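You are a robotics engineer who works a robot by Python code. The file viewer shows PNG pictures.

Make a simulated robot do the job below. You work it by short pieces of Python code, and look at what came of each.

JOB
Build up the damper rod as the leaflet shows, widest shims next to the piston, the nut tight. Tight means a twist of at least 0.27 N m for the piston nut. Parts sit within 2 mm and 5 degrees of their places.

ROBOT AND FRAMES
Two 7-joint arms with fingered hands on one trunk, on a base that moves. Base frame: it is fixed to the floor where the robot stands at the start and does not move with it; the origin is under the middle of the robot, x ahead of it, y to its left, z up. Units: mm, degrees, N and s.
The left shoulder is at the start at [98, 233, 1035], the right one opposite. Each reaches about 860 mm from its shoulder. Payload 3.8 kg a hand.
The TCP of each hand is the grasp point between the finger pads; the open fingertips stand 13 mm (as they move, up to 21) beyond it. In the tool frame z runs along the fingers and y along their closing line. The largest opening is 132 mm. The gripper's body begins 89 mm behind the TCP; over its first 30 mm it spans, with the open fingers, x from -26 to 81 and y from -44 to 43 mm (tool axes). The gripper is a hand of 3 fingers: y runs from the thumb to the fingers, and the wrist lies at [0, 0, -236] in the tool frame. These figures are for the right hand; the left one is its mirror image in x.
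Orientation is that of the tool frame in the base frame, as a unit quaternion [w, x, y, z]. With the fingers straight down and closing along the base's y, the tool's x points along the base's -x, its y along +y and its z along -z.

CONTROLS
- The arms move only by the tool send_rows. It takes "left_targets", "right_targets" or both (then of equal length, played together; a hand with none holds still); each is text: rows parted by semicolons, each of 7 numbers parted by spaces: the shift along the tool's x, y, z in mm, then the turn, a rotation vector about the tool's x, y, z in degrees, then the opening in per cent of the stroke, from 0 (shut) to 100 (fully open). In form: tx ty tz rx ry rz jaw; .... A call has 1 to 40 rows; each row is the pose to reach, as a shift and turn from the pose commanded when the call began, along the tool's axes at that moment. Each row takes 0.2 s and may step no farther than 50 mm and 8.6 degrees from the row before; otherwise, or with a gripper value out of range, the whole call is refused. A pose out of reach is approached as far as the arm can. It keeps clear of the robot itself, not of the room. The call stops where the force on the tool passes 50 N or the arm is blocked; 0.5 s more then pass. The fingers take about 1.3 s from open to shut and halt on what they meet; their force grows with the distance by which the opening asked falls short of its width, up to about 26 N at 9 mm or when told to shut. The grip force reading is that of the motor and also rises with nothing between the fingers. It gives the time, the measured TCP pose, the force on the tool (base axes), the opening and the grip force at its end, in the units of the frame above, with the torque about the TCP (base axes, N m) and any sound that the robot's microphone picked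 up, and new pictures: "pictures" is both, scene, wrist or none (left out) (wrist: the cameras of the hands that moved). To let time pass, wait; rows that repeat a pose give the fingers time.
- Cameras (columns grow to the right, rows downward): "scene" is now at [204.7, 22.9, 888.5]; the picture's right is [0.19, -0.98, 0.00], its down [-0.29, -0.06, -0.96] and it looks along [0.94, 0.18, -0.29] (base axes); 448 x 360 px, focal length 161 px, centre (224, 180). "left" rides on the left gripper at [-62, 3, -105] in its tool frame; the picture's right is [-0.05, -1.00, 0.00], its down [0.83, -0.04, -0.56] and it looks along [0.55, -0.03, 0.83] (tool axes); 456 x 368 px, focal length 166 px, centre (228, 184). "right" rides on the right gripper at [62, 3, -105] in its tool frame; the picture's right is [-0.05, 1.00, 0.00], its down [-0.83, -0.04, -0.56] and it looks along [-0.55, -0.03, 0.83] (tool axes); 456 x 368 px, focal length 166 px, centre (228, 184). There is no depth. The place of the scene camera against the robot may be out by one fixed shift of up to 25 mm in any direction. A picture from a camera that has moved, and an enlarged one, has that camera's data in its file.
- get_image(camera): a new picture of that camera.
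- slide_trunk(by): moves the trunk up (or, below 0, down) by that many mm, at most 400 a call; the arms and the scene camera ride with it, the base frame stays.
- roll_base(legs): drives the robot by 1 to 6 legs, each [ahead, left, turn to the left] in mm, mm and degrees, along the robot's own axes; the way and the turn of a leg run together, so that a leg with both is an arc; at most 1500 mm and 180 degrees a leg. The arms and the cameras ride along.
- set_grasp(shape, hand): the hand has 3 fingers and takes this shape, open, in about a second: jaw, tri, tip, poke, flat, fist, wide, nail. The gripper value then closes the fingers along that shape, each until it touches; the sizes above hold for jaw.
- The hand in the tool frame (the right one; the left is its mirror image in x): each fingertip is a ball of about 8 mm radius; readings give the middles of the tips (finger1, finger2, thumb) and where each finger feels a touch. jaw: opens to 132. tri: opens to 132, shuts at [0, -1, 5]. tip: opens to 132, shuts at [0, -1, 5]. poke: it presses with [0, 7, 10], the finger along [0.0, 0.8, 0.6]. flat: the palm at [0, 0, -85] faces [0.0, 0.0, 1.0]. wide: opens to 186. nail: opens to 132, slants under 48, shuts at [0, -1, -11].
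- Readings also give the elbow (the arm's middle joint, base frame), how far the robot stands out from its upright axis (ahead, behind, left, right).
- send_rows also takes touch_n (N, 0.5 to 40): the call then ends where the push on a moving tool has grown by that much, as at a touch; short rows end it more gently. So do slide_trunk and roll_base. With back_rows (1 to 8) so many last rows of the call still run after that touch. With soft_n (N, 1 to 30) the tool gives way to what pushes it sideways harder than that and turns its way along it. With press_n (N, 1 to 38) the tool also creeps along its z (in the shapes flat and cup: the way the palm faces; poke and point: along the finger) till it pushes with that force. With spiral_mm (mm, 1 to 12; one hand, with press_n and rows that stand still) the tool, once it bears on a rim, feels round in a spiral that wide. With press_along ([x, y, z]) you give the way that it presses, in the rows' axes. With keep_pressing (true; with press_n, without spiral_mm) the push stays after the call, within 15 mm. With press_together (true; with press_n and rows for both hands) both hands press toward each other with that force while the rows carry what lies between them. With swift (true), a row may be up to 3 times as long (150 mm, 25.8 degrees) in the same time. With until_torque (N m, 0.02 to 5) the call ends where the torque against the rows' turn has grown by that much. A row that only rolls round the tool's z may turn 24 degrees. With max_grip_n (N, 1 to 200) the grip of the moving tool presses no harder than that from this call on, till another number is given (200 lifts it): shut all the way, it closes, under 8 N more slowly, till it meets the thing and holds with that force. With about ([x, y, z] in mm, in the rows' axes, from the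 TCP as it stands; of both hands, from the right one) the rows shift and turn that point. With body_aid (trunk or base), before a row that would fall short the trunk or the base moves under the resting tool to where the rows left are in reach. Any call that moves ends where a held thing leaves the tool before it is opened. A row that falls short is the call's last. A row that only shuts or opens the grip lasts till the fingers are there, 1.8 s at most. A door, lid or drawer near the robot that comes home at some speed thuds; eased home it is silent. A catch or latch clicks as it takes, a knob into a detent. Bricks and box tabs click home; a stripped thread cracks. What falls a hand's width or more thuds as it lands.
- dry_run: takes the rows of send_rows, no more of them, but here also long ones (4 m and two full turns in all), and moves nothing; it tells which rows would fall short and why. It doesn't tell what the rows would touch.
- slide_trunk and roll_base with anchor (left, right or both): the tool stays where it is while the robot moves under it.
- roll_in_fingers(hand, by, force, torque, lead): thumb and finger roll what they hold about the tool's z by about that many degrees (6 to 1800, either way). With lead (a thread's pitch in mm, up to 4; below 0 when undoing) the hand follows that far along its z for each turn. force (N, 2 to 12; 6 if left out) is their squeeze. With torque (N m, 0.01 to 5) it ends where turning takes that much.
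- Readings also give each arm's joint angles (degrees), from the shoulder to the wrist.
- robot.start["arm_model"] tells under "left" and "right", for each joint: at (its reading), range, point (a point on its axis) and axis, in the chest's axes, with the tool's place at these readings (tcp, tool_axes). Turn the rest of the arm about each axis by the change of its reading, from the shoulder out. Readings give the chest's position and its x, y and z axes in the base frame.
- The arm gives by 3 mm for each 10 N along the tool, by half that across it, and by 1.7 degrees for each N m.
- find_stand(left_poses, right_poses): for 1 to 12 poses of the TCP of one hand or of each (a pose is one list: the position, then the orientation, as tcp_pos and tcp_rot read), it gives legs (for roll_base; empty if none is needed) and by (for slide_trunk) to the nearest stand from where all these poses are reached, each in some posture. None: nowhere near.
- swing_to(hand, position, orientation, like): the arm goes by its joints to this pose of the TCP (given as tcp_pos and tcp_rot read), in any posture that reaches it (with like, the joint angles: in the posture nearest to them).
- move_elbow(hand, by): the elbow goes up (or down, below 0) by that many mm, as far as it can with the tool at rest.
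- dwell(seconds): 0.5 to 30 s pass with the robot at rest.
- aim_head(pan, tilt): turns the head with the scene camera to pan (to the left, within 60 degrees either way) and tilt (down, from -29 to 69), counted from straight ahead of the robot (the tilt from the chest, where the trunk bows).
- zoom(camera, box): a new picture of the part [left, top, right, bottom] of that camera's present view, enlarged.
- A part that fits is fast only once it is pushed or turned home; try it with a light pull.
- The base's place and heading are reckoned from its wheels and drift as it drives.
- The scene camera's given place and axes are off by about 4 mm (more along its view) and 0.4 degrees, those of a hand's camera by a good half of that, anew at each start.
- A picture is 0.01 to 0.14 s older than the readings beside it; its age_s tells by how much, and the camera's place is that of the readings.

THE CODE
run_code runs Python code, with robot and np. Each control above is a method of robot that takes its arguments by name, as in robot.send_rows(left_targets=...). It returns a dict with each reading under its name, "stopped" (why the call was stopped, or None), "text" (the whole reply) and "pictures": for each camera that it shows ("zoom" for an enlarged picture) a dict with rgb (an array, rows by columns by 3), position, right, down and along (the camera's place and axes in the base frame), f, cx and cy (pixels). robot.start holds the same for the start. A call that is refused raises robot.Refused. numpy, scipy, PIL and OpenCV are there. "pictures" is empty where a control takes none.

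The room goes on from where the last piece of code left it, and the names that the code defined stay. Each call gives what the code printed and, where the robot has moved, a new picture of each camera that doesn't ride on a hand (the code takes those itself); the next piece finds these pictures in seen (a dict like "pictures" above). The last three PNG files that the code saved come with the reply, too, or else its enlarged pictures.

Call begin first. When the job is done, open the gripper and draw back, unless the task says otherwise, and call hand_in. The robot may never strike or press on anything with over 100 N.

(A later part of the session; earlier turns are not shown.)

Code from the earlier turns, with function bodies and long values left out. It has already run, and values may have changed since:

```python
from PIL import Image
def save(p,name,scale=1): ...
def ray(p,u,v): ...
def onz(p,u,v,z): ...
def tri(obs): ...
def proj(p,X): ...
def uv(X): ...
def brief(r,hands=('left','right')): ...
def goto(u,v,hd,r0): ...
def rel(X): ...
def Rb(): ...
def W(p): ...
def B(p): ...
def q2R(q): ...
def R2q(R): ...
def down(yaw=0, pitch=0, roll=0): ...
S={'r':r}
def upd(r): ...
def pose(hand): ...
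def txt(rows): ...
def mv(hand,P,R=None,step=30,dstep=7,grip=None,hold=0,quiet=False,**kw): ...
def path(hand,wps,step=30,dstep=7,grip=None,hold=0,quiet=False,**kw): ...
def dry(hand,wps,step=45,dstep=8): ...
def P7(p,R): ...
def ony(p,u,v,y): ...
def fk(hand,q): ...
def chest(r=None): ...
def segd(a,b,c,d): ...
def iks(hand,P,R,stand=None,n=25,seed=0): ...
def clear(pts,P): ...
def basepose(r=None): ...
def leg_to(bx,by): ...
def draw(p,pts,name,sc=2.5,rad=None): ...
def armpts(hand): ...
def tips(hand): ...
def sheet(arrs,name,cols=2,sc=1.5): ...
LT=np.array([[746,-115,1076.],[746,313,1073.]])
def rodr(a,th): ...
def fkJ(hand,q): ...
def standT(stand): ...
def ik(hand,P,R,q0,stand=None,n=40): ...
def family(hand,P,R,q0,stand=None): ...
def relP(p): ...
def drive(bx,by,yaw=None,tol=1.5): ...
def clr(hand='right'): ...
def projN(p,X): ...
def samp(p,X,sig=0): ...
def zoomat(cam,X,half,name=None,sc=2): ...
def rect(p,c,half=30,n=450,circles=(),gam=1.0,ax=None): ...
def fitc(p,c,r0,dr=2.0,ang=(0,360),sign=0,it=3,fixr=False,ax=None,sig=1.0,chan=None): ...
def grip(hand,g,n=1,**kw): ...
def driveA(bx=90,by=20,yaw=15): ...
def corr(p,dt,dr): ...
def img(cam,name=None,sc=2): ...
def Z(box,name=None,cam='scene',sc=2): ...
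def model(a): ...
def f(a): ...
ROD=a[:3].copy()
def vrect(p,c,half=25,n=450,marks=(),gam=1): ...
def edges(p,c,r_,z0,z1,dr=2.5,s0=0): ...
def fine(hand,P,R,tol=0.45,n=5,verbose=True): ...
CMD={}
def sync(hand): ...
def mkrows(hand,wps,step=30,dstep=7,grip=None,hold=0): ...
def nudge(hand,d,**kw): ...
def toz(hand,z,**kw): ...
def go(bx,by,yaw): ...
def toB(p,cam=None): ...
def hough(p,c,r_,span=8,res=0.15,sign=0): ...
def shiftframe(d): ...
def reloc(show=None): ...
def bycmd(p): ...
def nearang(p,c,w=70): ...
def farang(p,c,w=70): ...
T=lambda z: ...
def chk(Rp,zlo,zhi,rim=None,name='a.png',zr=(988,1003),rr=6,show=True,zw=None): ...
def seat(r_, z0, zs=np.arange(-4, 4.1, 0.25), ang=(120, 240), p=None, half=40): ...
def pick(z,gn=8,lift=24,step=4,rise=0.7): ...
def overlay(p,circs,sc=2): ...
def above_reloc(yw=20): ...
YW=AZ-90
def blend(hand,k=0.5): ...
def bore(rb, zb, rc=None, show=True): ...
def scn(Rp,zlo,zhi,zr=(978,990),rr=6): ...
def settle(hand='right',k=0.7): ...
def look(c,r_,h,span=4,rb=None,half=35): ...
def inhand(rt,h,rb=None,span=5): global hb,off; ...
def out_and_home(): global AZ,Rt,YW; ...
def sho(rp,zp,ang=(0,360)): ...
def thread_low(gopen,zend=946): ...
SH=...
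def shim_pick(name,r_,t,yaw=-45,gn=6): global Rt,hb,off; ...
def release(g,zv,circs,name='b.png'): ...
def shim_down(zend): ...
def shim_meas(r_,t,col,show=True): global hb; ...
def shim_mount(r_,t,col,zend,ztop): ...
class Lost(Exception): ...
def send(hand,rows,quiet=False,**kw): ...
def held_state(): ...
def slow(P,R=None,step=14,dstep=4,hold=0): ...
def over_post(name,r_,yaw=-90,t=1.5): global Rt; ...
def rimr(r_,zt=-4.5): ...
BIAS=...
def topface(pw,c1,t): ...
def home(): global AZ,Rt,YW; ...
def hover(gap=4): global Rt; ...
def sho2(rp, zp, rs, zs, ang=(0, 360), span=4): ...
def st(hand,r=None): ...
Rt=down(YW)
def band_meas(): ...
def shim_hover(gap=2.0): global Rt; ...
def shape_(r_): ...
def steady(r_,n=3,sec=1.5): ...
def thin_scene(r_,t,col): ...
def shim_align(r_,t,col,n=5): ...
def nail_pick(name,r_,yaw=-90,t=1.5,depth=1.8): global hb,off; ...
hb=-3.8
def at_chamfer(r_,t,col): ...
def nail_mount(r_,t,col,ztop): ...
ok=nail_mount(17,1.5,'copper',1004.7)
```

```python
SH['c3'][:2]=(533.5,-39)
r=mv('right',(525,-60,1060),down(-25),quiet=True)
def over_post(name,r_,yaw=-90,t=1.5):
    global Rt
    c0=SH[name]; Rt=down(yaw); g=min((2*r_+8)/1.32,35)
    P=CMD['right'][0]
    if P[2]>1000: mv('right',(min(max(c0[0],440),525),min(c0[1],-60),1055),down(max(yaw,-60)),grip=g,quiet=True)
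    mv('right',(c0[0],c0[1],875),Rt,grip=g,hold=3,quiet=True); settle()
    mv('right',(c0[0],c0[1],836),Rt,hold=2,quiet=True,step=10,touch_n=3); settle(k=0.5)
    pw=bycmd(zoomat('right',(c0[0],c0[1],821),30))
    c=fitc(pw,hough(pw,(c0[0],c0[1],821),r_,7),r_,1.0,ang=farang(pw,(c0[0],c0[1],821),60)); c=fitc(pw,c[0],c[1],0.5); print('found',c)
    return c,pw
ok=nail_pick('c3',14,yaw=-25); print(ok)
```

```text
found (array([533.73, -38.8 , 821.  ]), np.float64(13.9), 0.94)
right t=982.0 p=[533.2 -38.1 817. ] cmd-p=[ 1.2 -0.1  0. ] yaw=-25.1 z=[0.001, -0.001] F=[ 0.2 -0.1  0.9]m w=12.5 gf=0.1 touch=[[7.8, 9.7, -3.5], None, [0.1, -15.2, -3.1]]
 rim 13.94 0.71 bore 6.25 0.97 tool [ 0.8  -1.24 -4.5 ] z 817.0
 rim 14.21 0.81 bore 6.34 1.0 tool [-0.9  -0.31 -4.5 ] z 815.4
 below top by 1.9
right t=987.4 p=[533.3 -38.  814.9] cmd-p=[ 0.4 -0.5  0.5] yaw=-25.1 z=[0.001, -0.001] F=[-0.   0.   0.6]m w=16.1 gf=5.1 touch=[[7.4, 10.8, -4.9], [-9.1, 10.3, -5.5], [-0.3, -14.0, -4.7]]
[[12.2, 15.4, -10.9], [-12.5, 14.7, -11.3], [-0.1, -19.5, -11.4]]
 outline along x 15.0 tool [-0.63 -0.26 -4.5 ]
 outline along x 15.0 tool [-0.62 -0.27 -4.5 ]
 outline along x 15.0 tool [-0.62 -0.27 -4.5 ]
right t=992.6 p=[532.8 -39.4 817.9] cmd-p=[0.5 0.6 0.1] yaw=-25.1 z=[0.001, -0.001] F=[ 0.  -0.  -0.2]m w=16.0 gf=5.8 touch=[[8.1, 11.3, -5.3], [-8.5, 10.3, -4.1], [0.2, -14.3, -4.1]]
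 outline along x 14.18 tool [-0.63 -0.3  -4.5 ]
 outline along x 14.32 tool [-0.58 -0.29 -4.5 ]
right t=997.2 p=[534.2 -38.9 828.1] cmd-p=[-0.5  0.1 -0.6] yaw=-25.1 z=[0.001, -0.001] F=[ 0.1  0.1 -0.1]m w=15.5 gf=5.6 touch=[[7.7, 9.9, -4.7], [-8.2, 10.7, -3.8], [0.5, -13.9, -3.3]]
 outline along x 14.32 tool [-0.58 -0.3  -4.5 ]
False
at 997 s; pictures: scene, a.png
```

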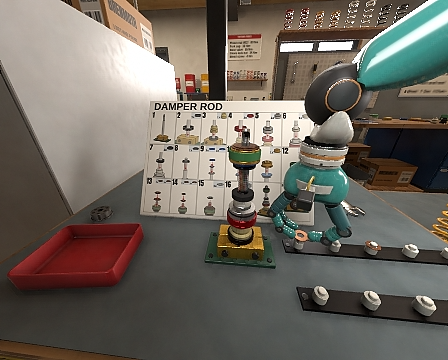

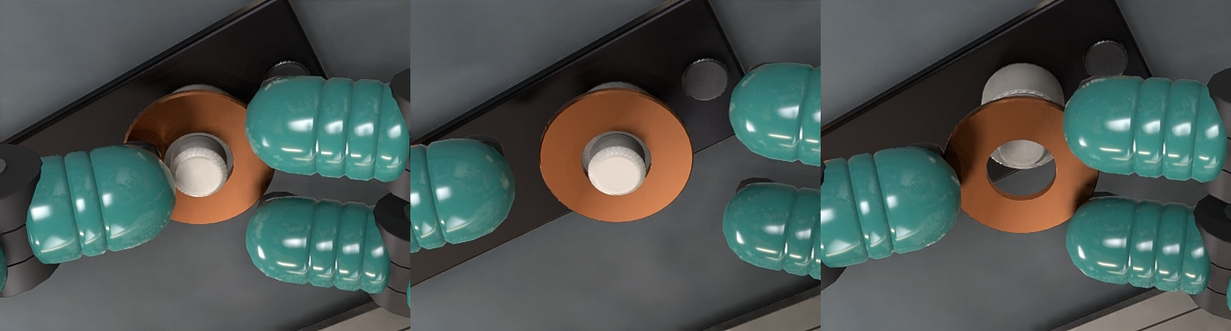

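```python
def shim_hover(gap=2.0):
    global Rt
    P=CMD['right'][0]
    slow(np.r_[P[:2],P[2]+40])
    slow((min(max(P[0],430),525),min(P[1],-40),1050),None)
    Rt=down(YW)
    slow(T(1048)+BIAS,Rt,hold=2); settle(); settle()
    r=mv('right',T(1027+hb+gap+2)+BIAS,Rt,step=6,hold=2,touch_n=2.5)
def nail_mount(r_,t,col,ztop):
    shim_hover()
    ok=shim_align(r_,t,col); print('aligned',ok)
    if ok: ok=at_chamfer(r_,t,col); print('chamfer',ok)
    if not ok: return False
    r=toz('right',1014,step=1.5,touch_n=3,hold=2)
    if r['stopped']: return False
    r=toz('right',ztop-1.0,step=2,touch_n=3,hold=2)
    if r['stopped']: return False
    release(min((2*r_+8)/1.32,35.5),1007,[(r_,ztop)]); return True
ok,o=steady(14,3); print(ok)
if ok:
    hb=-3.5; ok=nail_mount(14,1.5,'copper',1006.4); print(ok)
```

```text
outline along x 14.32 tool [-0.58 -0.29 -4.5 ]
 outline along x 14.32 tool [-0.58 -0.28 -4.5 ]
 outline along x 14.32 tool [-0.59 -0.3  -4.5 ]
right t=1001.7 p=[534.2 -38.9 828.1] cmd-p=[-0.5  0.1 -0.6] yaw=-25.1 z=[0.001, -0.001] F=[0.1 0.1 0. ]m w=15.5 gf=5.4 touch=[[8.0, 9.7, -5.6], [-8.8, 10.2, -4.1], [1.5, -13.7, -4.1]]
True
right t=1012.4 p=[ 516.5   74.  1027.8] cmd-p=[-0.7 -0.6 -0.3] yaw=-90.6 z=[-0.002, -0.0] F=[ 0.  -0.  -0.3]m w=14.6 gf=5.3 touch=[[8.1, 9.7, -4.4], [-7.2, 10.5, -3.9], [0.7, -15.2, -3.1]]
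 scene r 14.10 rod 0.4 5.8 scene dy 1.4 dz -0.9 | wrist: fore 0.88 dy -0.39 fit 0.84 10.2 gap 3.2
cameras disagree
aligned False
False
at 1012 s; pictures: scene, a.png
```

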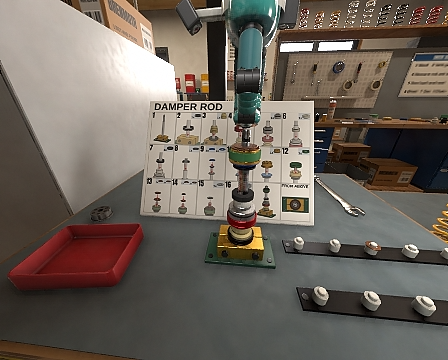

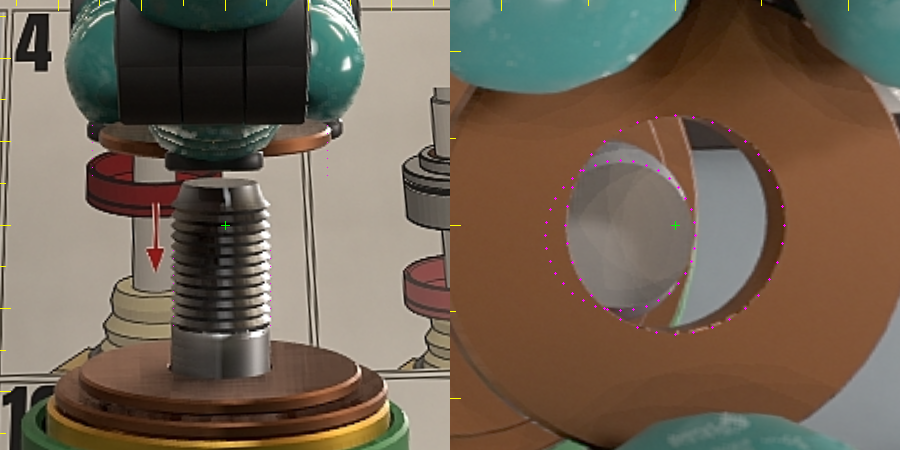

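```python
hb=-4.2
_ts=thin_scene
def thin_scene(r_,t,col):
    if col is None:
        pz=zoomat('scene',np.r_[ROD[:2],1018],36); a1,el=vrect(pz,np.r_[ROD[:2],1022],27); return None,0,el,a1
    return _ts(r_,t,col)
r=nudge('right',(-0.75,-0.6,-2.3),hold=2,quiet=True)
ok=at_chamfer(14,1.5,None); print(ok)
```

```text
scene dy None dz 0.0 | wrist: fore 0.79 dy 0.65 fit 0.85 12.1 gap 3.1
scene dy None dz 0.0 | wrist: fore 1.05 dy -0.63 fit 0.61 17.5 gap -0.9
scene dy None dz 0.0 | wrist: fore 0.64 dy 0.33 fit 0.91 17.6 gap -0.8
scene dy None dz 0.0 | wrist: fore 0.56 dy 0.33 fit 0.89 17.1 gap -0.8
True
at 1016 s; pictures: scene, a.png
```

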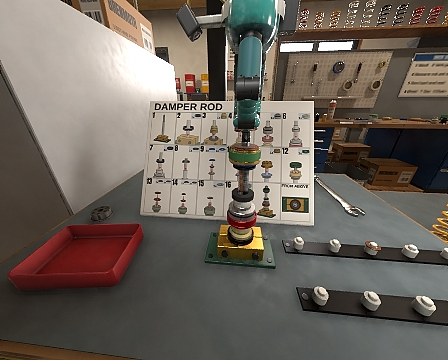

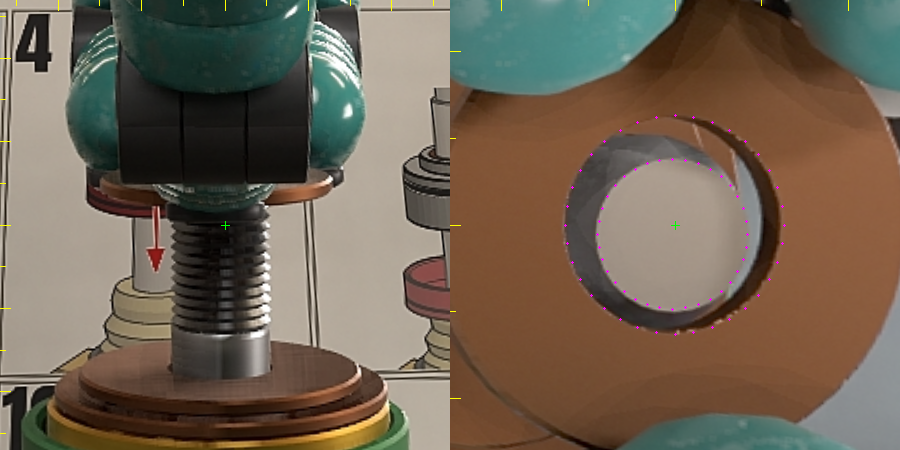

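```python
r=nudge('right',(-0.4,-0.3,0),quiet=True)
r=toz('right',1014,step=1.5,touch_n=3,hold=2)
if not r['stopped']: r=toz('right',1005,step=2,touch_n=3,hold=2)
if not r['stopped']:
    release(27,1007,[(14,1006.4)])
    SH['c4'][:2]=(537,-171.5)
    ok=nail_pick('c4',11,depth=1.6); print(ok)
```

```text
right t=1018.0 p=[ 515.1   73.3 1013.5] cmd-p=[-0.1  0.3  0.5] yaw=-90.6 z=[-0.002, -0.0] F=[ 0.1 -0.1 -0.2]m w=15.0 gf=5.1 touch=[[8.1, 11.6, -5.3], [-8.5, 10.3, -4.1], [0.3, -14.0, -3.8]]
right t=1019.6 p=[ 514.8   72.4 1004.3] cmd-p=[0.3 1.  0.7] yaw=-90.6 z=[-0.002, -0.002] F=[0.3 0.4 0. ]m w=15.1 gf=5.5 touch=[[8.3, 10.7, -5.0], [-7.9, 11.2, -3.4], [0.4, -14.1, -4.3]]
found (array([ 538.24, -172.36,  821.  ]), np.float64(11.18), 0.97)
right t=1035.9 p=[ 538.8 -169.9  817.1] cmd-p=[-0.4 -2.3  0. ] yaw=-90.3 z=[0.0, -0.002] F=[ 0.  -0.2  1.4]m w=13.1 gf=0.0 touch=[None, None, [0.2, -9.4, -2.5]]
 rim 11.06 0.84 bore 6.16 0.88 tool [ 0.46 -1.05 -4.5 ] z 817.1
 rim 11.25 0.97 bore 6.24 0.87 tool [ 0.36 -0.55 -4.5 ] z 815.5
 below top by 1.68
right t=1041.3 p=[ 537.1 -172.8  814.4] cmd-p=[0.4 0.3 1.1] yaw=-90.3 z=[0.0, -0.002] F=[-0.1 -0.1  0.3]m w=12.5 gf=4.8 touch=[[7.3, 7.7, -4.5], [-6.0, 7.8, -3.4], [-0.2, -11.3, -3.5]]
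[[12.5, 13.9, -10.9], [-12.2, 13.7, -11.2], [-0.6, -16.3, -12.3]]
 outline along x 11.22 tool [-0.16  0.34 -4.5 ]
 outline along x 11.22 tool [-0.14  0.31 -4.5 ]
 outline along x 11.2 tool [-0.03 -0.06 -4.5 ]
right t=1046.5 p=[ 538.1 -172.8  818.2] cmd-p=[-0.5  0.1 -0. ] yaw=-90.3 z=[0.0, -0.002] F=[ 0.1 -0.1  0. ]m w=11.2 gf=5.2 touch=[[7.3, 8.2, -3.9], [-7.2, 8.1, -3.2], [0.0, -12.1, -4.1]]
 outline along x 11.24 tool [-0.01 -0.04 -4.5 ]
 outline along x 11.24 tool [-0.   -0.04 -4.5 ]
right t=1051.1 p=[ 536.9 -172.6  826.5] cmd-p=[ 0.4 -0.   0.4] yaw=-90.3 z=[0.0, -0.002] F=[-0.2 -0.1 -0.1]m w=10.8 gf=4.8 touch=[[7.3, 8.0, -2.3], [-6.5, 7.8, -2.5], [0.6, -11.1, -3.9]]
 outline along x 11.24 tool [-0.   -0.04 -4.5 ]
True
at 1051 s; pictures: scene, b.png, a.png
```

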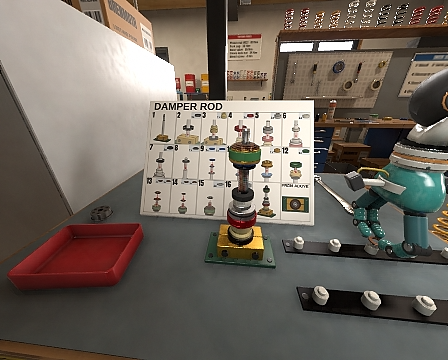

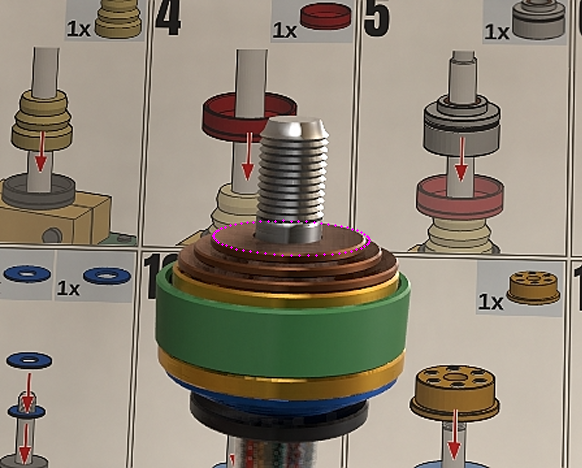

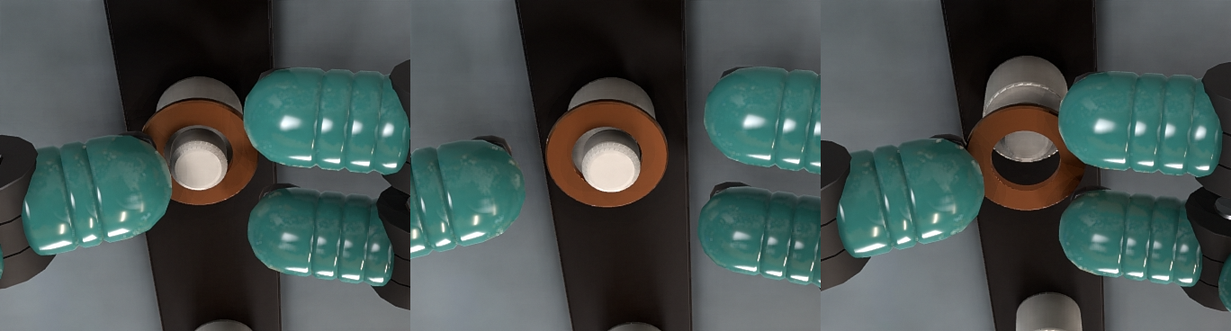

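```python
import inspect
print(st('right'))
```

```text
right t=1051.1 p=[ 536.9 -172.6  826.5] cmd-p=[ 0.4 -0.   0.4] yaw=-90.3 z=[0.0, -0.002] F=[-0.2 -0.1 -0.1]m w=10.8 gf=4.8 touch=[[7.3, 8.0, -2.3], [-6.5, 7.8, -2.5], [0.6, -11.1, -3.9]]
None
at 1051 s; pictures: none, as the robot has not moved
```

```python
shim_hover()
ok=shim_align(11,1.5,None); print('aligned',ok); st('right')
```

```text
right t=1062.0 p=[ 516.9   72.4 1029. ] cmd-p=[-1.3  0.5 -0.8] yaw=-90.8 z=[-0.002, -0.002] F=[ 0.4  0.2 -0.4]m w=11.7 gf=5.0 touch=[[7.5, 9.0, -2.8], [-6.9, 8.0, -3.2], [-0.4, -10.8, -4.3]]
scene dy None dz 0.0 | wrist: fore 1.04 dy -0.31 fit 0.95 9.5 gap 4.3
scene dy None dz 0.0 | wrist: fore -0.88 dy -0.41 fit 0.92 9.9 gap 3.2
scene dy None dz 0.0 | wrist: fore 0.24 dy -0.24 fit 0.77 10.6 gap 2.5
aligned True
right t=1063.4 p=[ 515.    72.2 1026.6] cmd-p=[0.2 0.8 0.1] yaw=-90.8 z=[-0.002, -0.002] F=[ 0.1 -0.1  0.1]m w=11.7 gf=5.2 touch=[[6.8, 7.9, -4.4], [-7.0, 8.2, -3.1], [0.0, -11.0, -4.1]]
at 1063 s; pictures: scene, a.png
```

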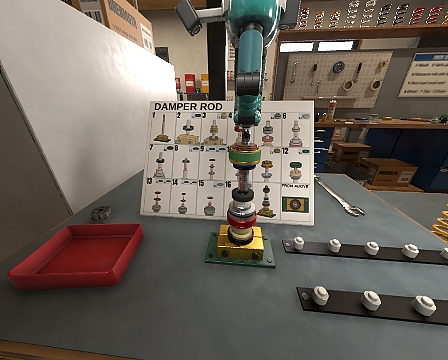

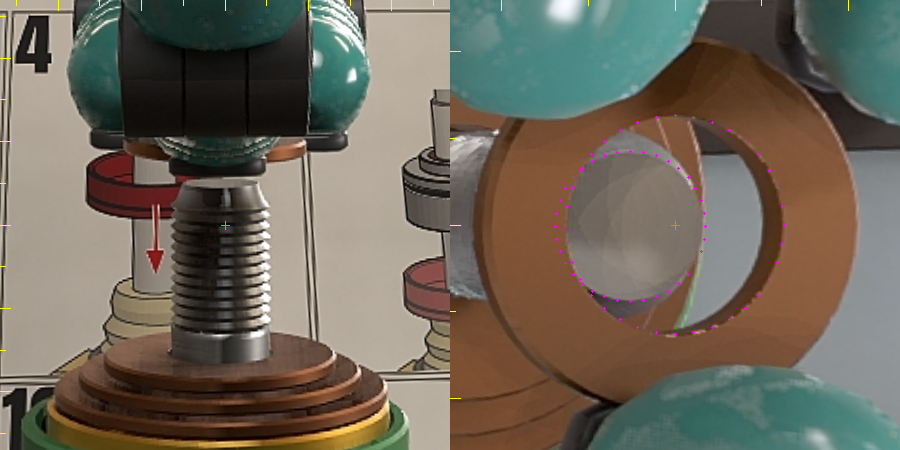

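```python
ok=at_chamfer(11,1.5,None); print(ok); st('right')
```

```text
scene dy None dz 0.0 | wrist: fore 0.24 dy -0.24 fit 0.77 10.7 gap 2.5
scene dy None dz 0.0 | wrist: fore 0.32 dy 0.16 fit 0.92 17.9 gap -1.0
True
right t=1064.6 p=[ 516.1   73.7 1023.3] cmd-p=[-0.5 -0.4 -0.1] yaw=-90.8 z=[-0.002, -0.002] F=[0.3 0.1 0.1]m w=11.7 gf=4.9 touch=[[6.8, 7.8, -4.0], [-7.3, 7.8, -2.2], [-0.4, -11.6, -4.5]]
at 1065 s; pictures: scene, a.png
```

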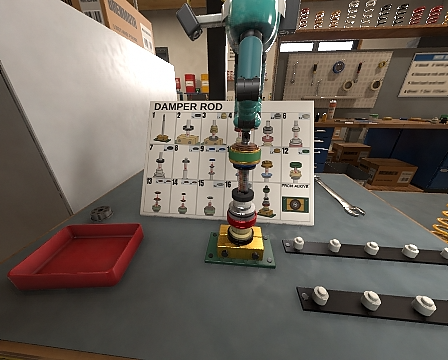

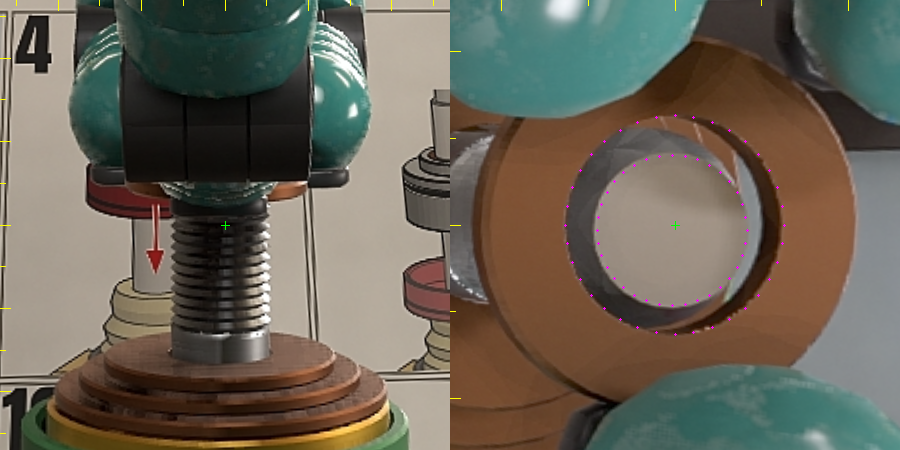

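```python
r=toz('right',1014,step=1.5,touch_n=3,hold=2)
if not r['stopped']:
    r=toz('right',1007.3,step=2,touch_n=3,hold=2)
print(r['stopped'])
pz=zoomat('scene',np.r_[ROD[:2],1012],30); pw=zoomat('right',CMD['right'][0]+[0,0,3],25)
sheet([pz['rgb'],pw['rgb']],'a.png',2,1)
```

```text
right t=1066.6 p=[ 514.9   72.1 1011.5] cmd-p=[0.7 1.1 2.5] yaw=-90.8 z=[-0.002, -0.002] F=[ 0.6 -0.9  0.2]m w=11.7 gf=4.9 touch=[[7.7, 8.4, -3.6], [-6.6, 6.9, -4.4], [0.2, -10.0, -4.3]]
right t=1067.8 p=[ 514.3   74.4 1007.4] cmd-p=[ 1.  -1.6 -0.1] yaw=-90.8 z=[-0.002, -0.002] F=[0.3 0.4 0.2]m w=11.7 gf=5.2 touch=[[6.8, 8.1, -4.0], [-6.8, 7.9, -3.0], [-0.6, -11.1, -4.0]]
None
at 1068 s; pictures: scene, a.png
```

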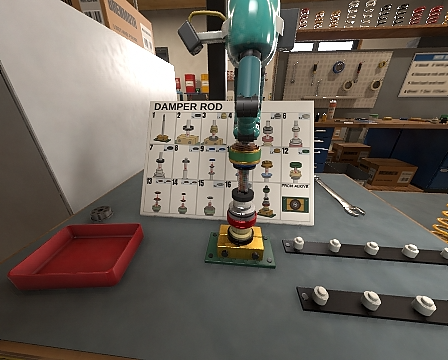

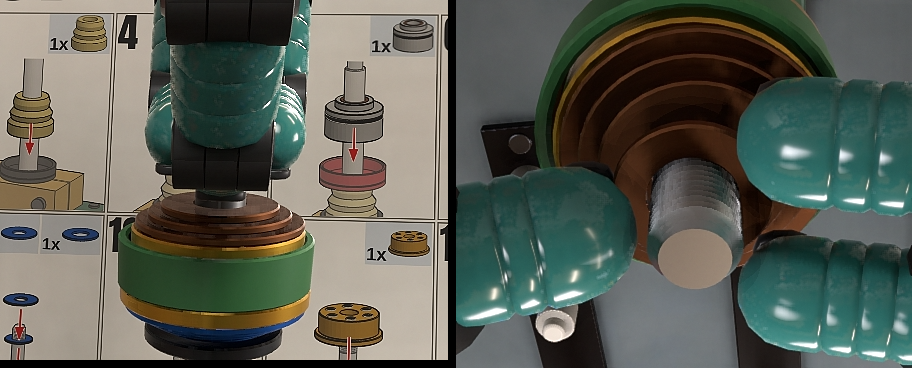

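```python
r=toz('right',1005.3,step=1,touch_n=3,hold=2)
pz=release(23,1008,[(11,1008.1)])
pw=zoomat('right',np.r_[ROD[:2],1008],30)
sheet([np.array(Image.open('b.png')),pw['rgb']],'a.png',2,1)
```

```text
right t=1069.4 p=[ 514.1   74.2 1006.6] cmd-p=[ 0.8 -0.7  0. ] yaw=-90.8 z=[-0.002, -0.002] F=[ 0.7 -2.7  1.4]m w=11.8 gf=5.4 touch=[[7.0, 7.8, -3.3], [-7.1, 8.1, -4.1], [-0.6, -11.4, -4.5]]
  ! stopped in row 5 (right hand): the force on the tool changed by as much as was asked; the commanded pose now lies on the row's line, as far along as the tool got
at 1075 s; pictures: scene, b.png, a.png
```

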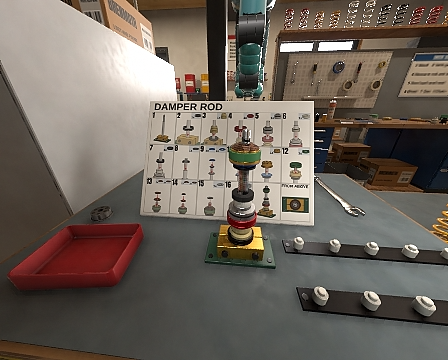

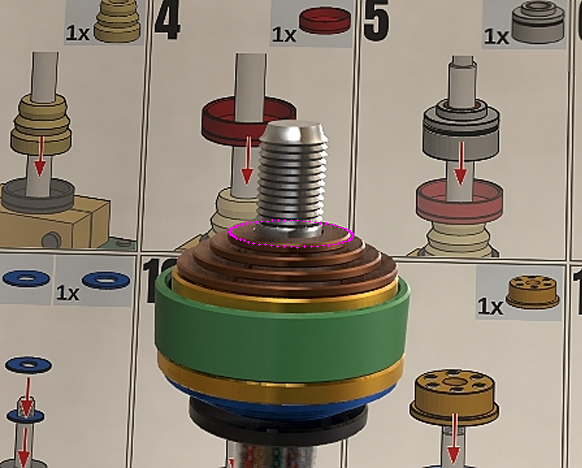

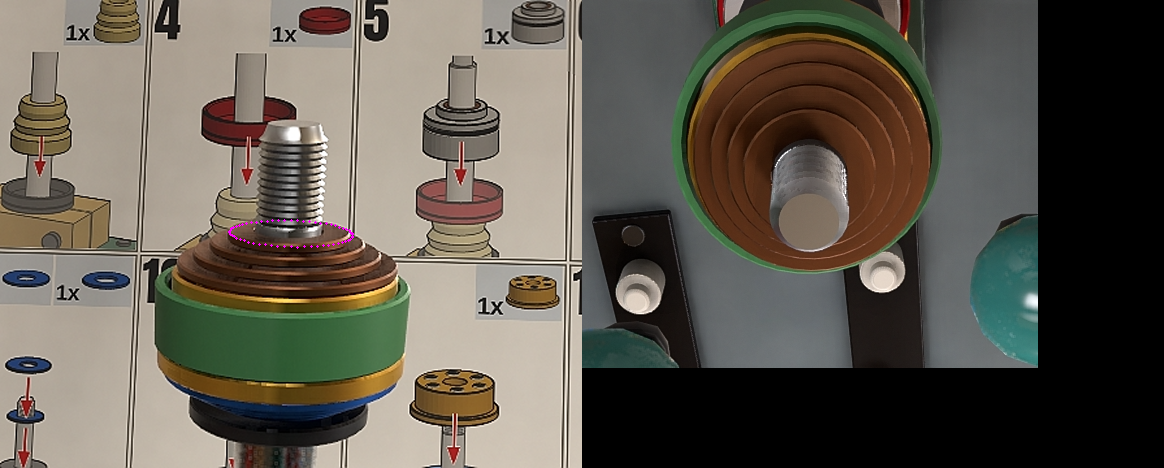

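```python
print(SH['silver'])
c,pw=over_post('silver',12.2,-90)
a=rect(pw,c[0],28,circles=[c[:2]])
sheet([a,pw['rgb']],'a.png',2,1)
z1=Z([138,172,230,222],'b.png','scene')
z2=Z([215,172,318,228],'c.png','scene')
```

```text
[ 442.8 -307.2   25. ]
found (array([ 446.08, -307.  ,  821.  ]), np.float64(12.04), 0.96)
at 1084 s; pictures: scene, a.png, b.png, c.png
```

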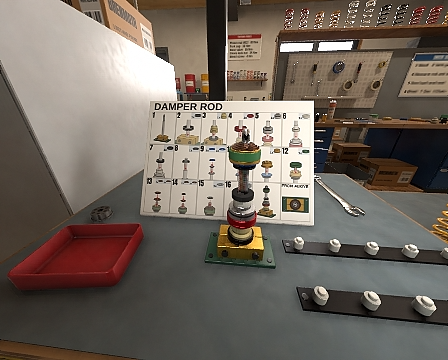

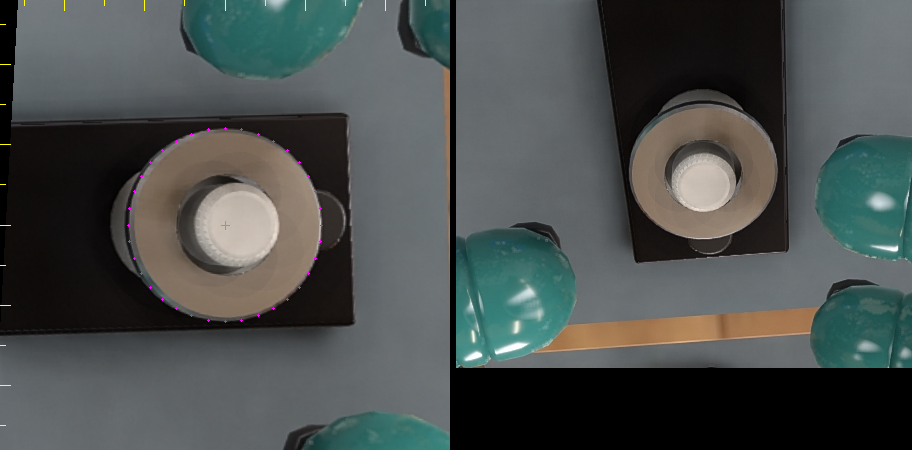

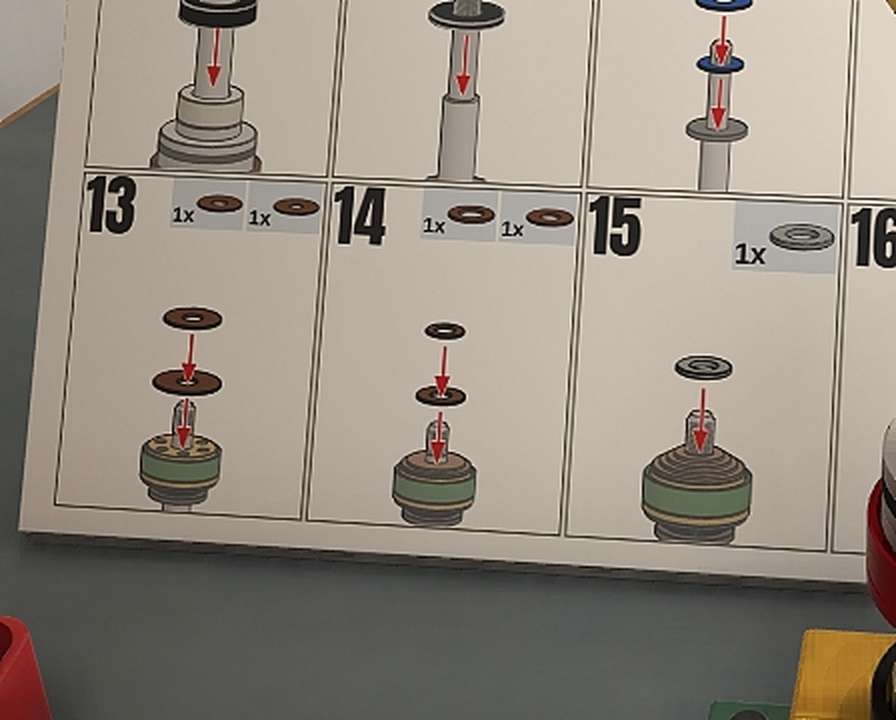

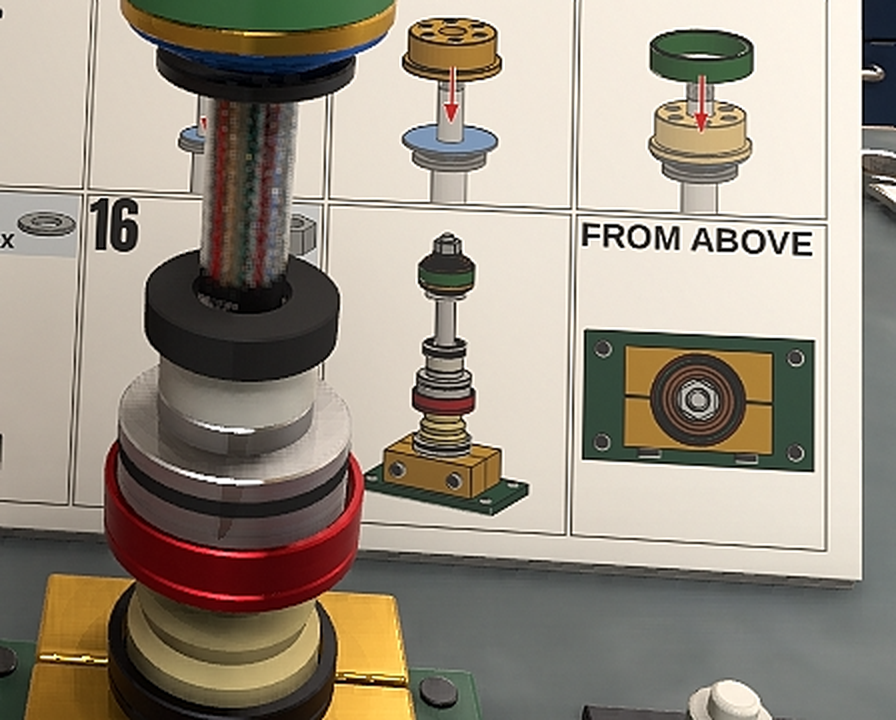

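```python
SH['silver'][:2]=c[0][:2]
ok=nail_pick('silver',12.0,t=2.5,depth=2.2); print(ok)
```

```text
found (array([ 446.07, -306.1 ,  821.  ]), np.float64(12.09), 0.93)
right t=1093.3 p=[ 446.9 -307.   818.2] cmd-p=[-0.6  0.8  0. ] yaw=-90.1 z=[-0.002, -0.0] F=[0.  0.1 0.7]m w=12.4 gf=0.1 touch=[None, None, [0.7, -10.1, -4.2]]
 rim 11.97 0.71 bore 6.16 0.98 tool [ 0.49 -0.22 -4.5 ] z 818.2
 rim 12.3 0.87 bore 6.35 0.98 tool [-0.37  0.07 -4.5 ] z 815.0
 below top by 2.7
 rim 12.29 0.88 bore 6.33 0.98 tool [-0.39  0.02 -4.5 ] z 815.1
 below top by 2.62
 rim 12.23 0.87 bore 6.32 0.98 tool [-0.02  0.67 -4.5 ] z 815.3
 below top by 2.13
right t=1100.9 p=[ 445.4 -306.9  815.8] cmd-p=[ 0.3  0.  -0.5] yaw=-90.1 z=[-0.002, -0.0] F=[ 0.1 -0.2  0.4]m w=12.8 gf=5.3 touch=[[8.4, 10.6, -6.1], [-6.4, 9.3, -4.7], [2.4, -10.9, -3.9]]
[[12.0, 14.9, -11.1], [-11.7, 13.5, -10.9], [0.1, -17.2, -11.4]]
 outline along x 12.24 tool [ 0.6   1.15 -4.5 ]
 outline along x 12.22 tool [ 0.63  1.17 -4.5 ]
 outline along x 12.3 tool [ 0.74  0.77 -4.5 ]
right t=1106.1 p=[ 445.4 -308.9  818.2] cmd-p=[0.1 1.2 0.2] yaw=-90.1 z=[-0.002, -0.0] F=[ 0.2 -0.1 -0.1]m w=12.4 gf=4.2 touch=[[7.7, 10.4, -5.1], [-7.2, 7.9, -4.9], [1.6, -12.0, -2.8]]
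 outline along x 12.36 tool [ 0.81  0.12 -4.5 ]
 outline along x 12.36 tool [ 1.24  0.71 -4.5 ]
right t=1110.7 p=[ 445.4 -308.1  827. ] cmd-p=[0.1 0.2 0.3] yaw=-90.1 z=[-0.002, -0.0] F=[-0.1 -0.  -0.1]m w=12.0 gf=5.3 touch=[[8.1, 9.4, -5.2], [-7.7, 7.9, -4.3], [0.6, -11.5, -2.8]]
 outline along x 12.36 tool [ 1.24  0.71 -4.5 ]
True
at 1111 s; pictures: scene, a.png
```

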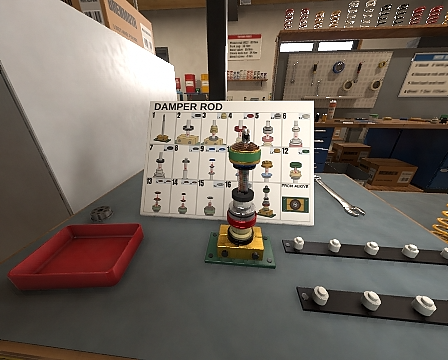

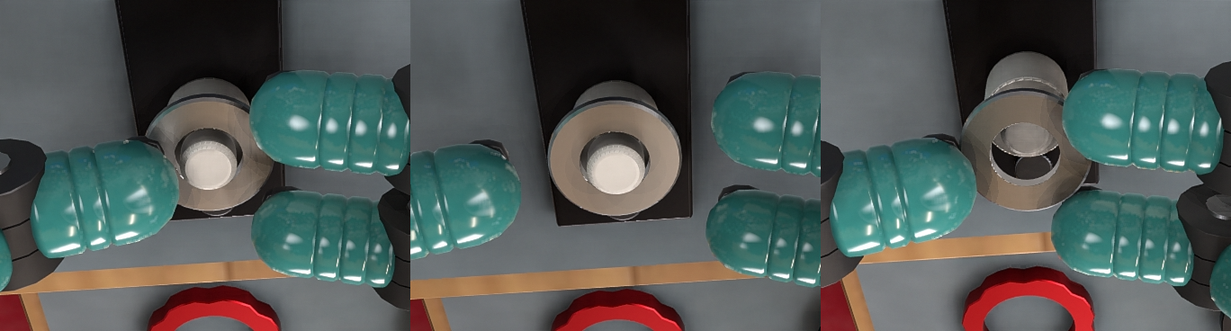

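```python
shim_hover()
ok=shim_align(12,2.5,None); print('aligned',ok); st('right')
```

```text
right t=1124.9 p=[ 515.6   71.  1028. ] cmd-p=[-0.9  0.6  0.2] yaw=-91.0 z=[-0.002, -0.0] F=[ 0.1 -0.2  0.2]m w=12.2 gf=5.7 touch=[[8.7, 10.3, -4.7], [-6.6, 7.8, -4.0], [2.2, -10.6, -3.0]]
scene dy None dz 0.0 | wrist: fore 0.65 dy -0.55 fit 0.85 8.9 gap 3.9
scene dy None dz 0.0 | wrist: fore -0.24 dy -0.00 fit 0.88 8.9 gap 2.7
aligned True
right t=1125.6 p=[ 514.8   72.  1027.2] cmd-p=[-0.1 -0.1 -0.3] yaw=-91.0 z=[-0.002, -0.0] F=[ 0.2 -0.1 -0.3]m w=12.2 gf=4.6 touch=[[9.3, 10.3, -5.4], [-6.8, 7.7, -4.5], [2.4, -11.4, -3.2]]
at 1126 s; pictures: scene, a.png
```

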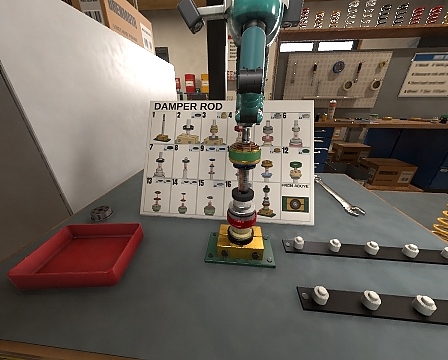

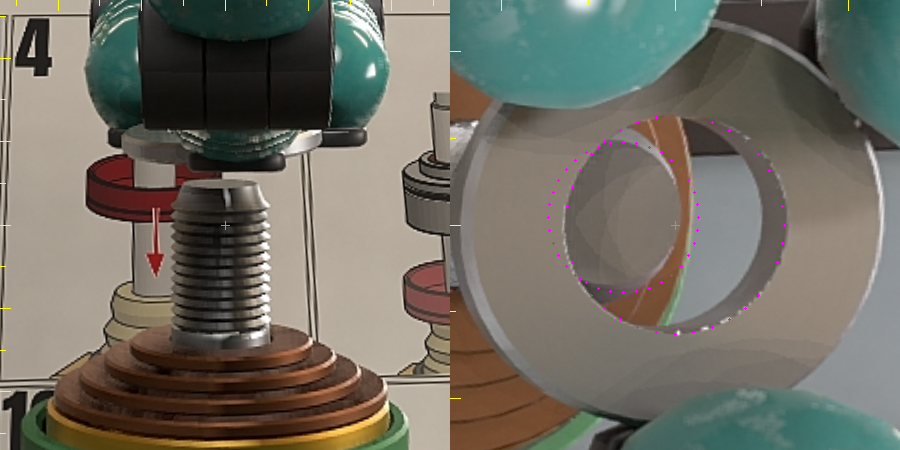

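```python
ok=at_chamfer(12,2.5,None); print(ok); st('right')
```

```text
scene dy None dz 0.0 | wrist: fore -0.24 dy -0.00 fit 0.88 8.7 gap 2.7
scene dy None dz 0.0 | wrist: fore -0.39 dy -0.57 fit 0.85 13.7 gap -0.6
scene dy None dz 0.0 | wrist: fore 0.65 dy -0.71 fit 0.97 13.9 gap -1.0
scene dy None dz 0.0 | wrist: fore -0.56 dy 0.07 fit 0.78 17.2 gap -1.0
True
right t=1128.4 p=[ 513.4   72.1 1023.2] cmd-p=[0.8 0.2 0. ] yaw=-91.0 z=[-0.002, -0.0] F=[ 0.1 -0.3  0.1]m w=12.2 gf=4.4 touch=[[7.9, 9.8, -5.5], [-7.5, 7.7, -5.7], [1.8, -11.5, -3.1]]
at 1128 s; pictures: scene, a.png
```

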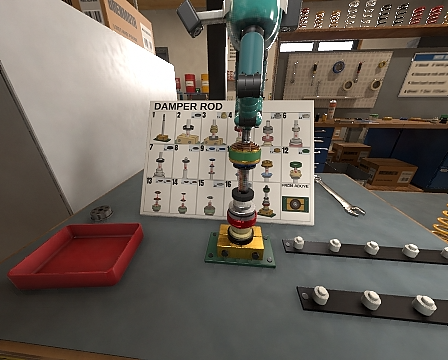

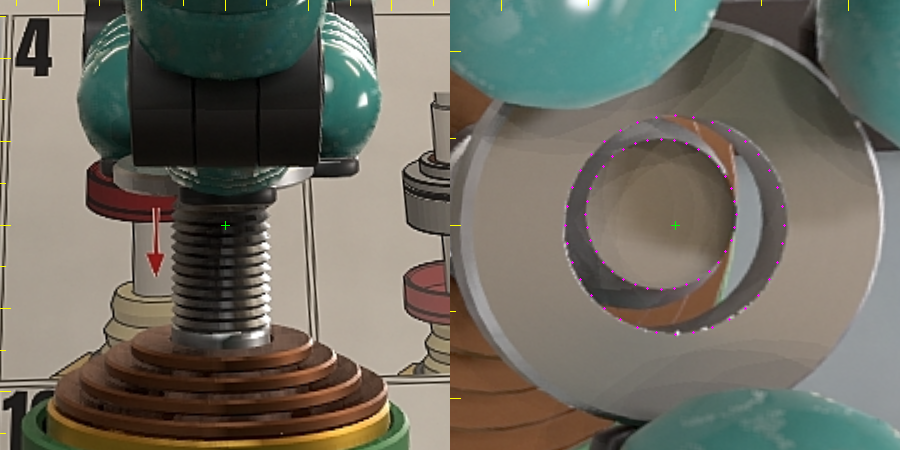

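```python
Rr=CMD['right'][1]
nudge('right',Rr@[-0.5,0.35,0],hold=2,quiet=True)
r=toz('right',1016,step=1.2,touch_n=3,hold=2)
if not r['stopped']:
    r=toz('right',1008.0,step=1.5,touch_n=3,hold=2)
print(r['stopped'])
pz=zoomat('scene',np.r_[ROD[:2],1012],30); pw=zoomat('right',CMD['right'][0]+[0,0,3],25)
sheet([pz['rgb'],pw['rgb']],'a.png',2,1)
```

```text
right t=1131.1 p=[ 513.7   71.8 1014.7] cmd-p=[ 0.5 -0.6  1.3] yaw=-91.0 z=[-0.002, -0.0] F=[-0.4  0.1  0.2]m w=12.2 gf=4.3 touch=[[8.9, 9.9, -4.7], [-6.9, 8.0, -5.3], [2.3, -10.5, -3.1]]
right t=1132.7 p=[ 513.5   71.1 1009.9] cmd-p=[ 0.5  0.3 -1.9] yaw=-91.0 z=[-0.002, -0.0] F=[-0.1  0.9 -0.2]m w=12.2 gf=5.0 touch=[[9.7, 10.1, -4.8], [-6.5, 7.5, -4.8], [2.1, -11.8, -3.5]]
None
at 1133 s; pictures: scene, a.png
```

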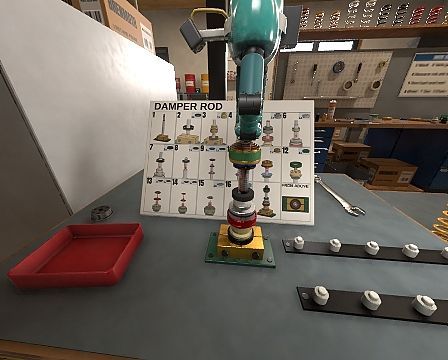

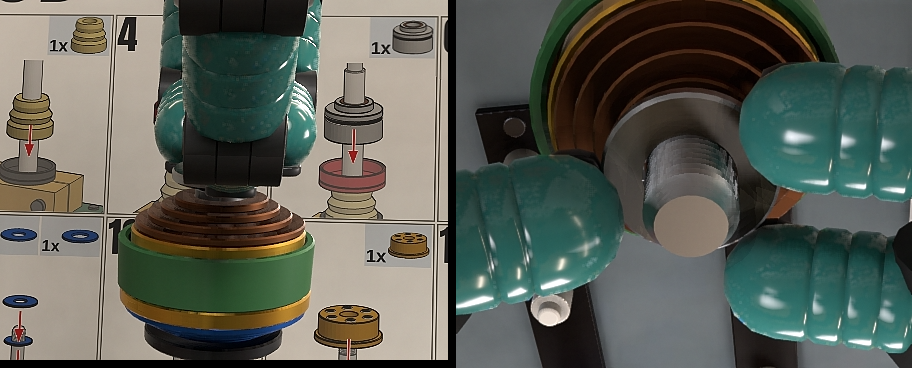

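```python
r=toz('right',1006.5,step=1,touch_n=2.5,hold=2)
pz=release(24,1008,[(12,1010.6)])
pw=zoomat('right',np.r_[ROD[:2],1008],30)
sheet([np.array(Image.open('b.png')),pw['rgb']],'a.png',2,1)
v,el=vrect(zoomat('scene',np.r_[ROD[:2],1012],24),np.r_[ROD[:2],1012],20); Image.fromarray(v).resize((900,900)).save('b.png')
```

```text
right t=1133.9 p=[ 513.6   71.1 1005.6] cmd-p=[0.2 0.3 0.9] yaw=-91.0 z=[-0.002, -0.0] F=[0.1 0.5 0.3]m w=12.3 gf=4.6 touch=[[9.1, 10.0, -5.0], [-6.3, 7.4, -4.2], [2.4, -10.2, -2.3]]
at 1137 s; pictures: scene, a.png, b.png
```

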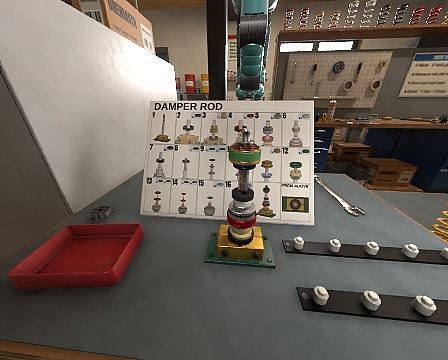

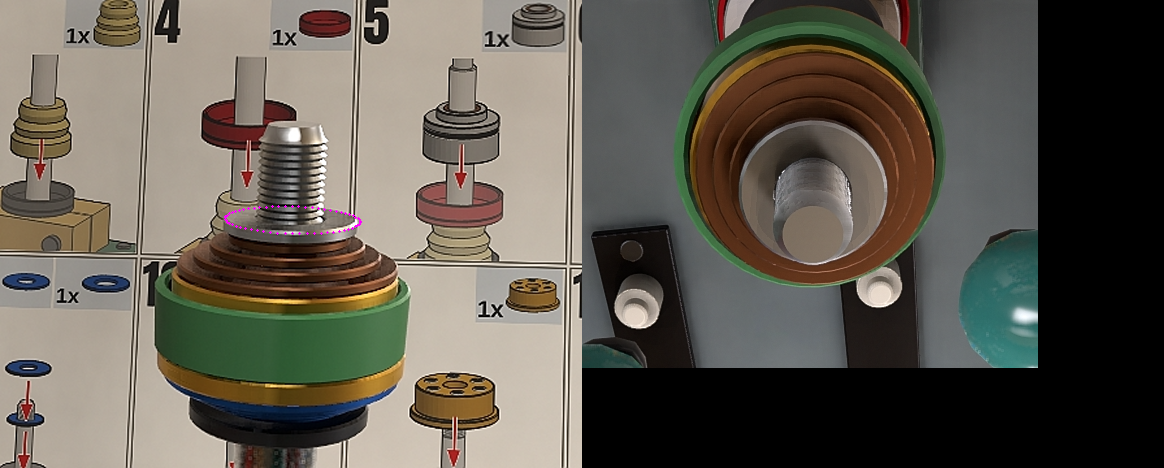

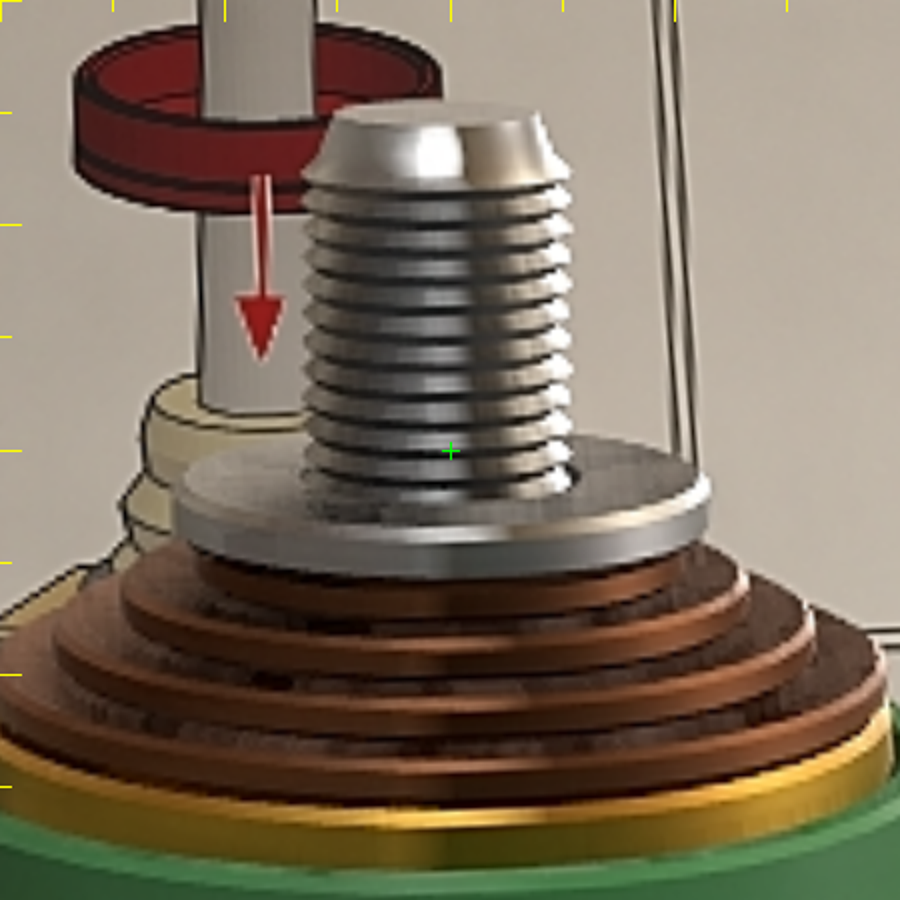

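```python
print(LT,basepose())
```

```text
[[ 746. -115. 1076.]
 [ 746.  313. 1073.]] [50.29 20.01 15.1 ]
at 1137 s; pictures: none, as the robot has not moved
```

```python
r=mv('right',(500,-20,1160),down(-30),grip=30,quiet=True)
print(S['r']['text'])
r=upd(robot.aim_head(pan=55,tilt=25)); p1=r['pictures']['scene']
r=upd(robot.aim_head(pan=55,tilt=60)); p2=r['pictures']['scene']
r=upd(robot.aim_head(pan=0,tilt=65)); p3=r['pictures']['scene']
pl=img('left')
sheet([p1['rgb'],p2['rgb'],p3['rgb'],pl['rgb']],'a.png',2,1.5)
print(armpts('left'),pose('left')[0]); print(armpts('right'))
```

```text
time: 1140.0
left_tcp_pos: [1998.8, 469.0, 1086.9]
left_tcp_rot: [-0.17, 0.333, 0.927, -0.023]
left_force: [0.1, 0.1, 0.8]
left_ft_torque: [-0.01, 0.02, -0.02]
left_grip_width: 79.8
left_finger_force: 0.1
left_shape: jaw
left_fingertips: [[-12.2, 49.0, 5.6], [12.2, 49.0, 6.0], [-0.3, -50.4, 4.0]]
left_joint angles: [88.0, 88.7, -68.9, 99.2, -57.4, 87.2, -4.7]
left_elbow: [2219.5, 713.0, 1275.4]
right_tcp_pos: [1529.0, 484.2, 1160.5]
right_tcp_rot: [0.0, 0.934, 0.358, 0.0]
right_force: [0.7, -0.9, -0.2]
right_ft_torque: [0.02, -0.01, 0.02]
right_grip_width: 36.7
right_finger_force: 0.0
right_shape: nail
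right_fingertips: [[12.0, 28.1, -9.7], [-12.3, 27.1, -11.1], [-0.2, -28.7, -12.5]]
right_joint angles: [118.6, 63.3, -84.1, 97.8, 118.2, -94.4, 14.6]
right_elbow: [1299.3, 669.3, 1360.7]
right joints allow a turn about the tool's z of: [180.0, -190.0]
trunk travel left (down, up): [-484.0, -2.0]
robot x, y, heading: [1707.2, 902.8, -93.1]
stands out: [495.0, 280.0, 591.0, 472.0]
chest position: [1713.4, 922.0, 1183.8]
chest axes: [[-0.0528, -0.9919, -0.1155], [0.9986, -0.0532, -0.0001], [-0.006, -0.1153, 0.9933]]
head pan, tilt: [-7.9, 25.0]
stops so far: 1
[[   3.68  192.8  1181.49]
 [   8.8   259.68 1197.85]
 [  18.16  353.28 1220.14]
 [  68.98  568.06 1276.07]
 [ 167.47  569.01 1291.28]
 [ 361.02  512.34 1308.18]
 [ 363.02  493.85 1256.38]] [ 371.25  432.39 1087.  ]
[[  94.58 -142.92 1181.49]
 [ 130.66 -195.37 1208.09]
 [ 207.73 -233.67 1252.23]
 [ 398.56 -295.97 1359.35]
 [ 448.31 -212.22 1380.71]
 [ 501.18  -17.5  1396.46]
 [ 501.27  -17.52 1341.46]]
at 1144 s; pictures: scene, a.png
```

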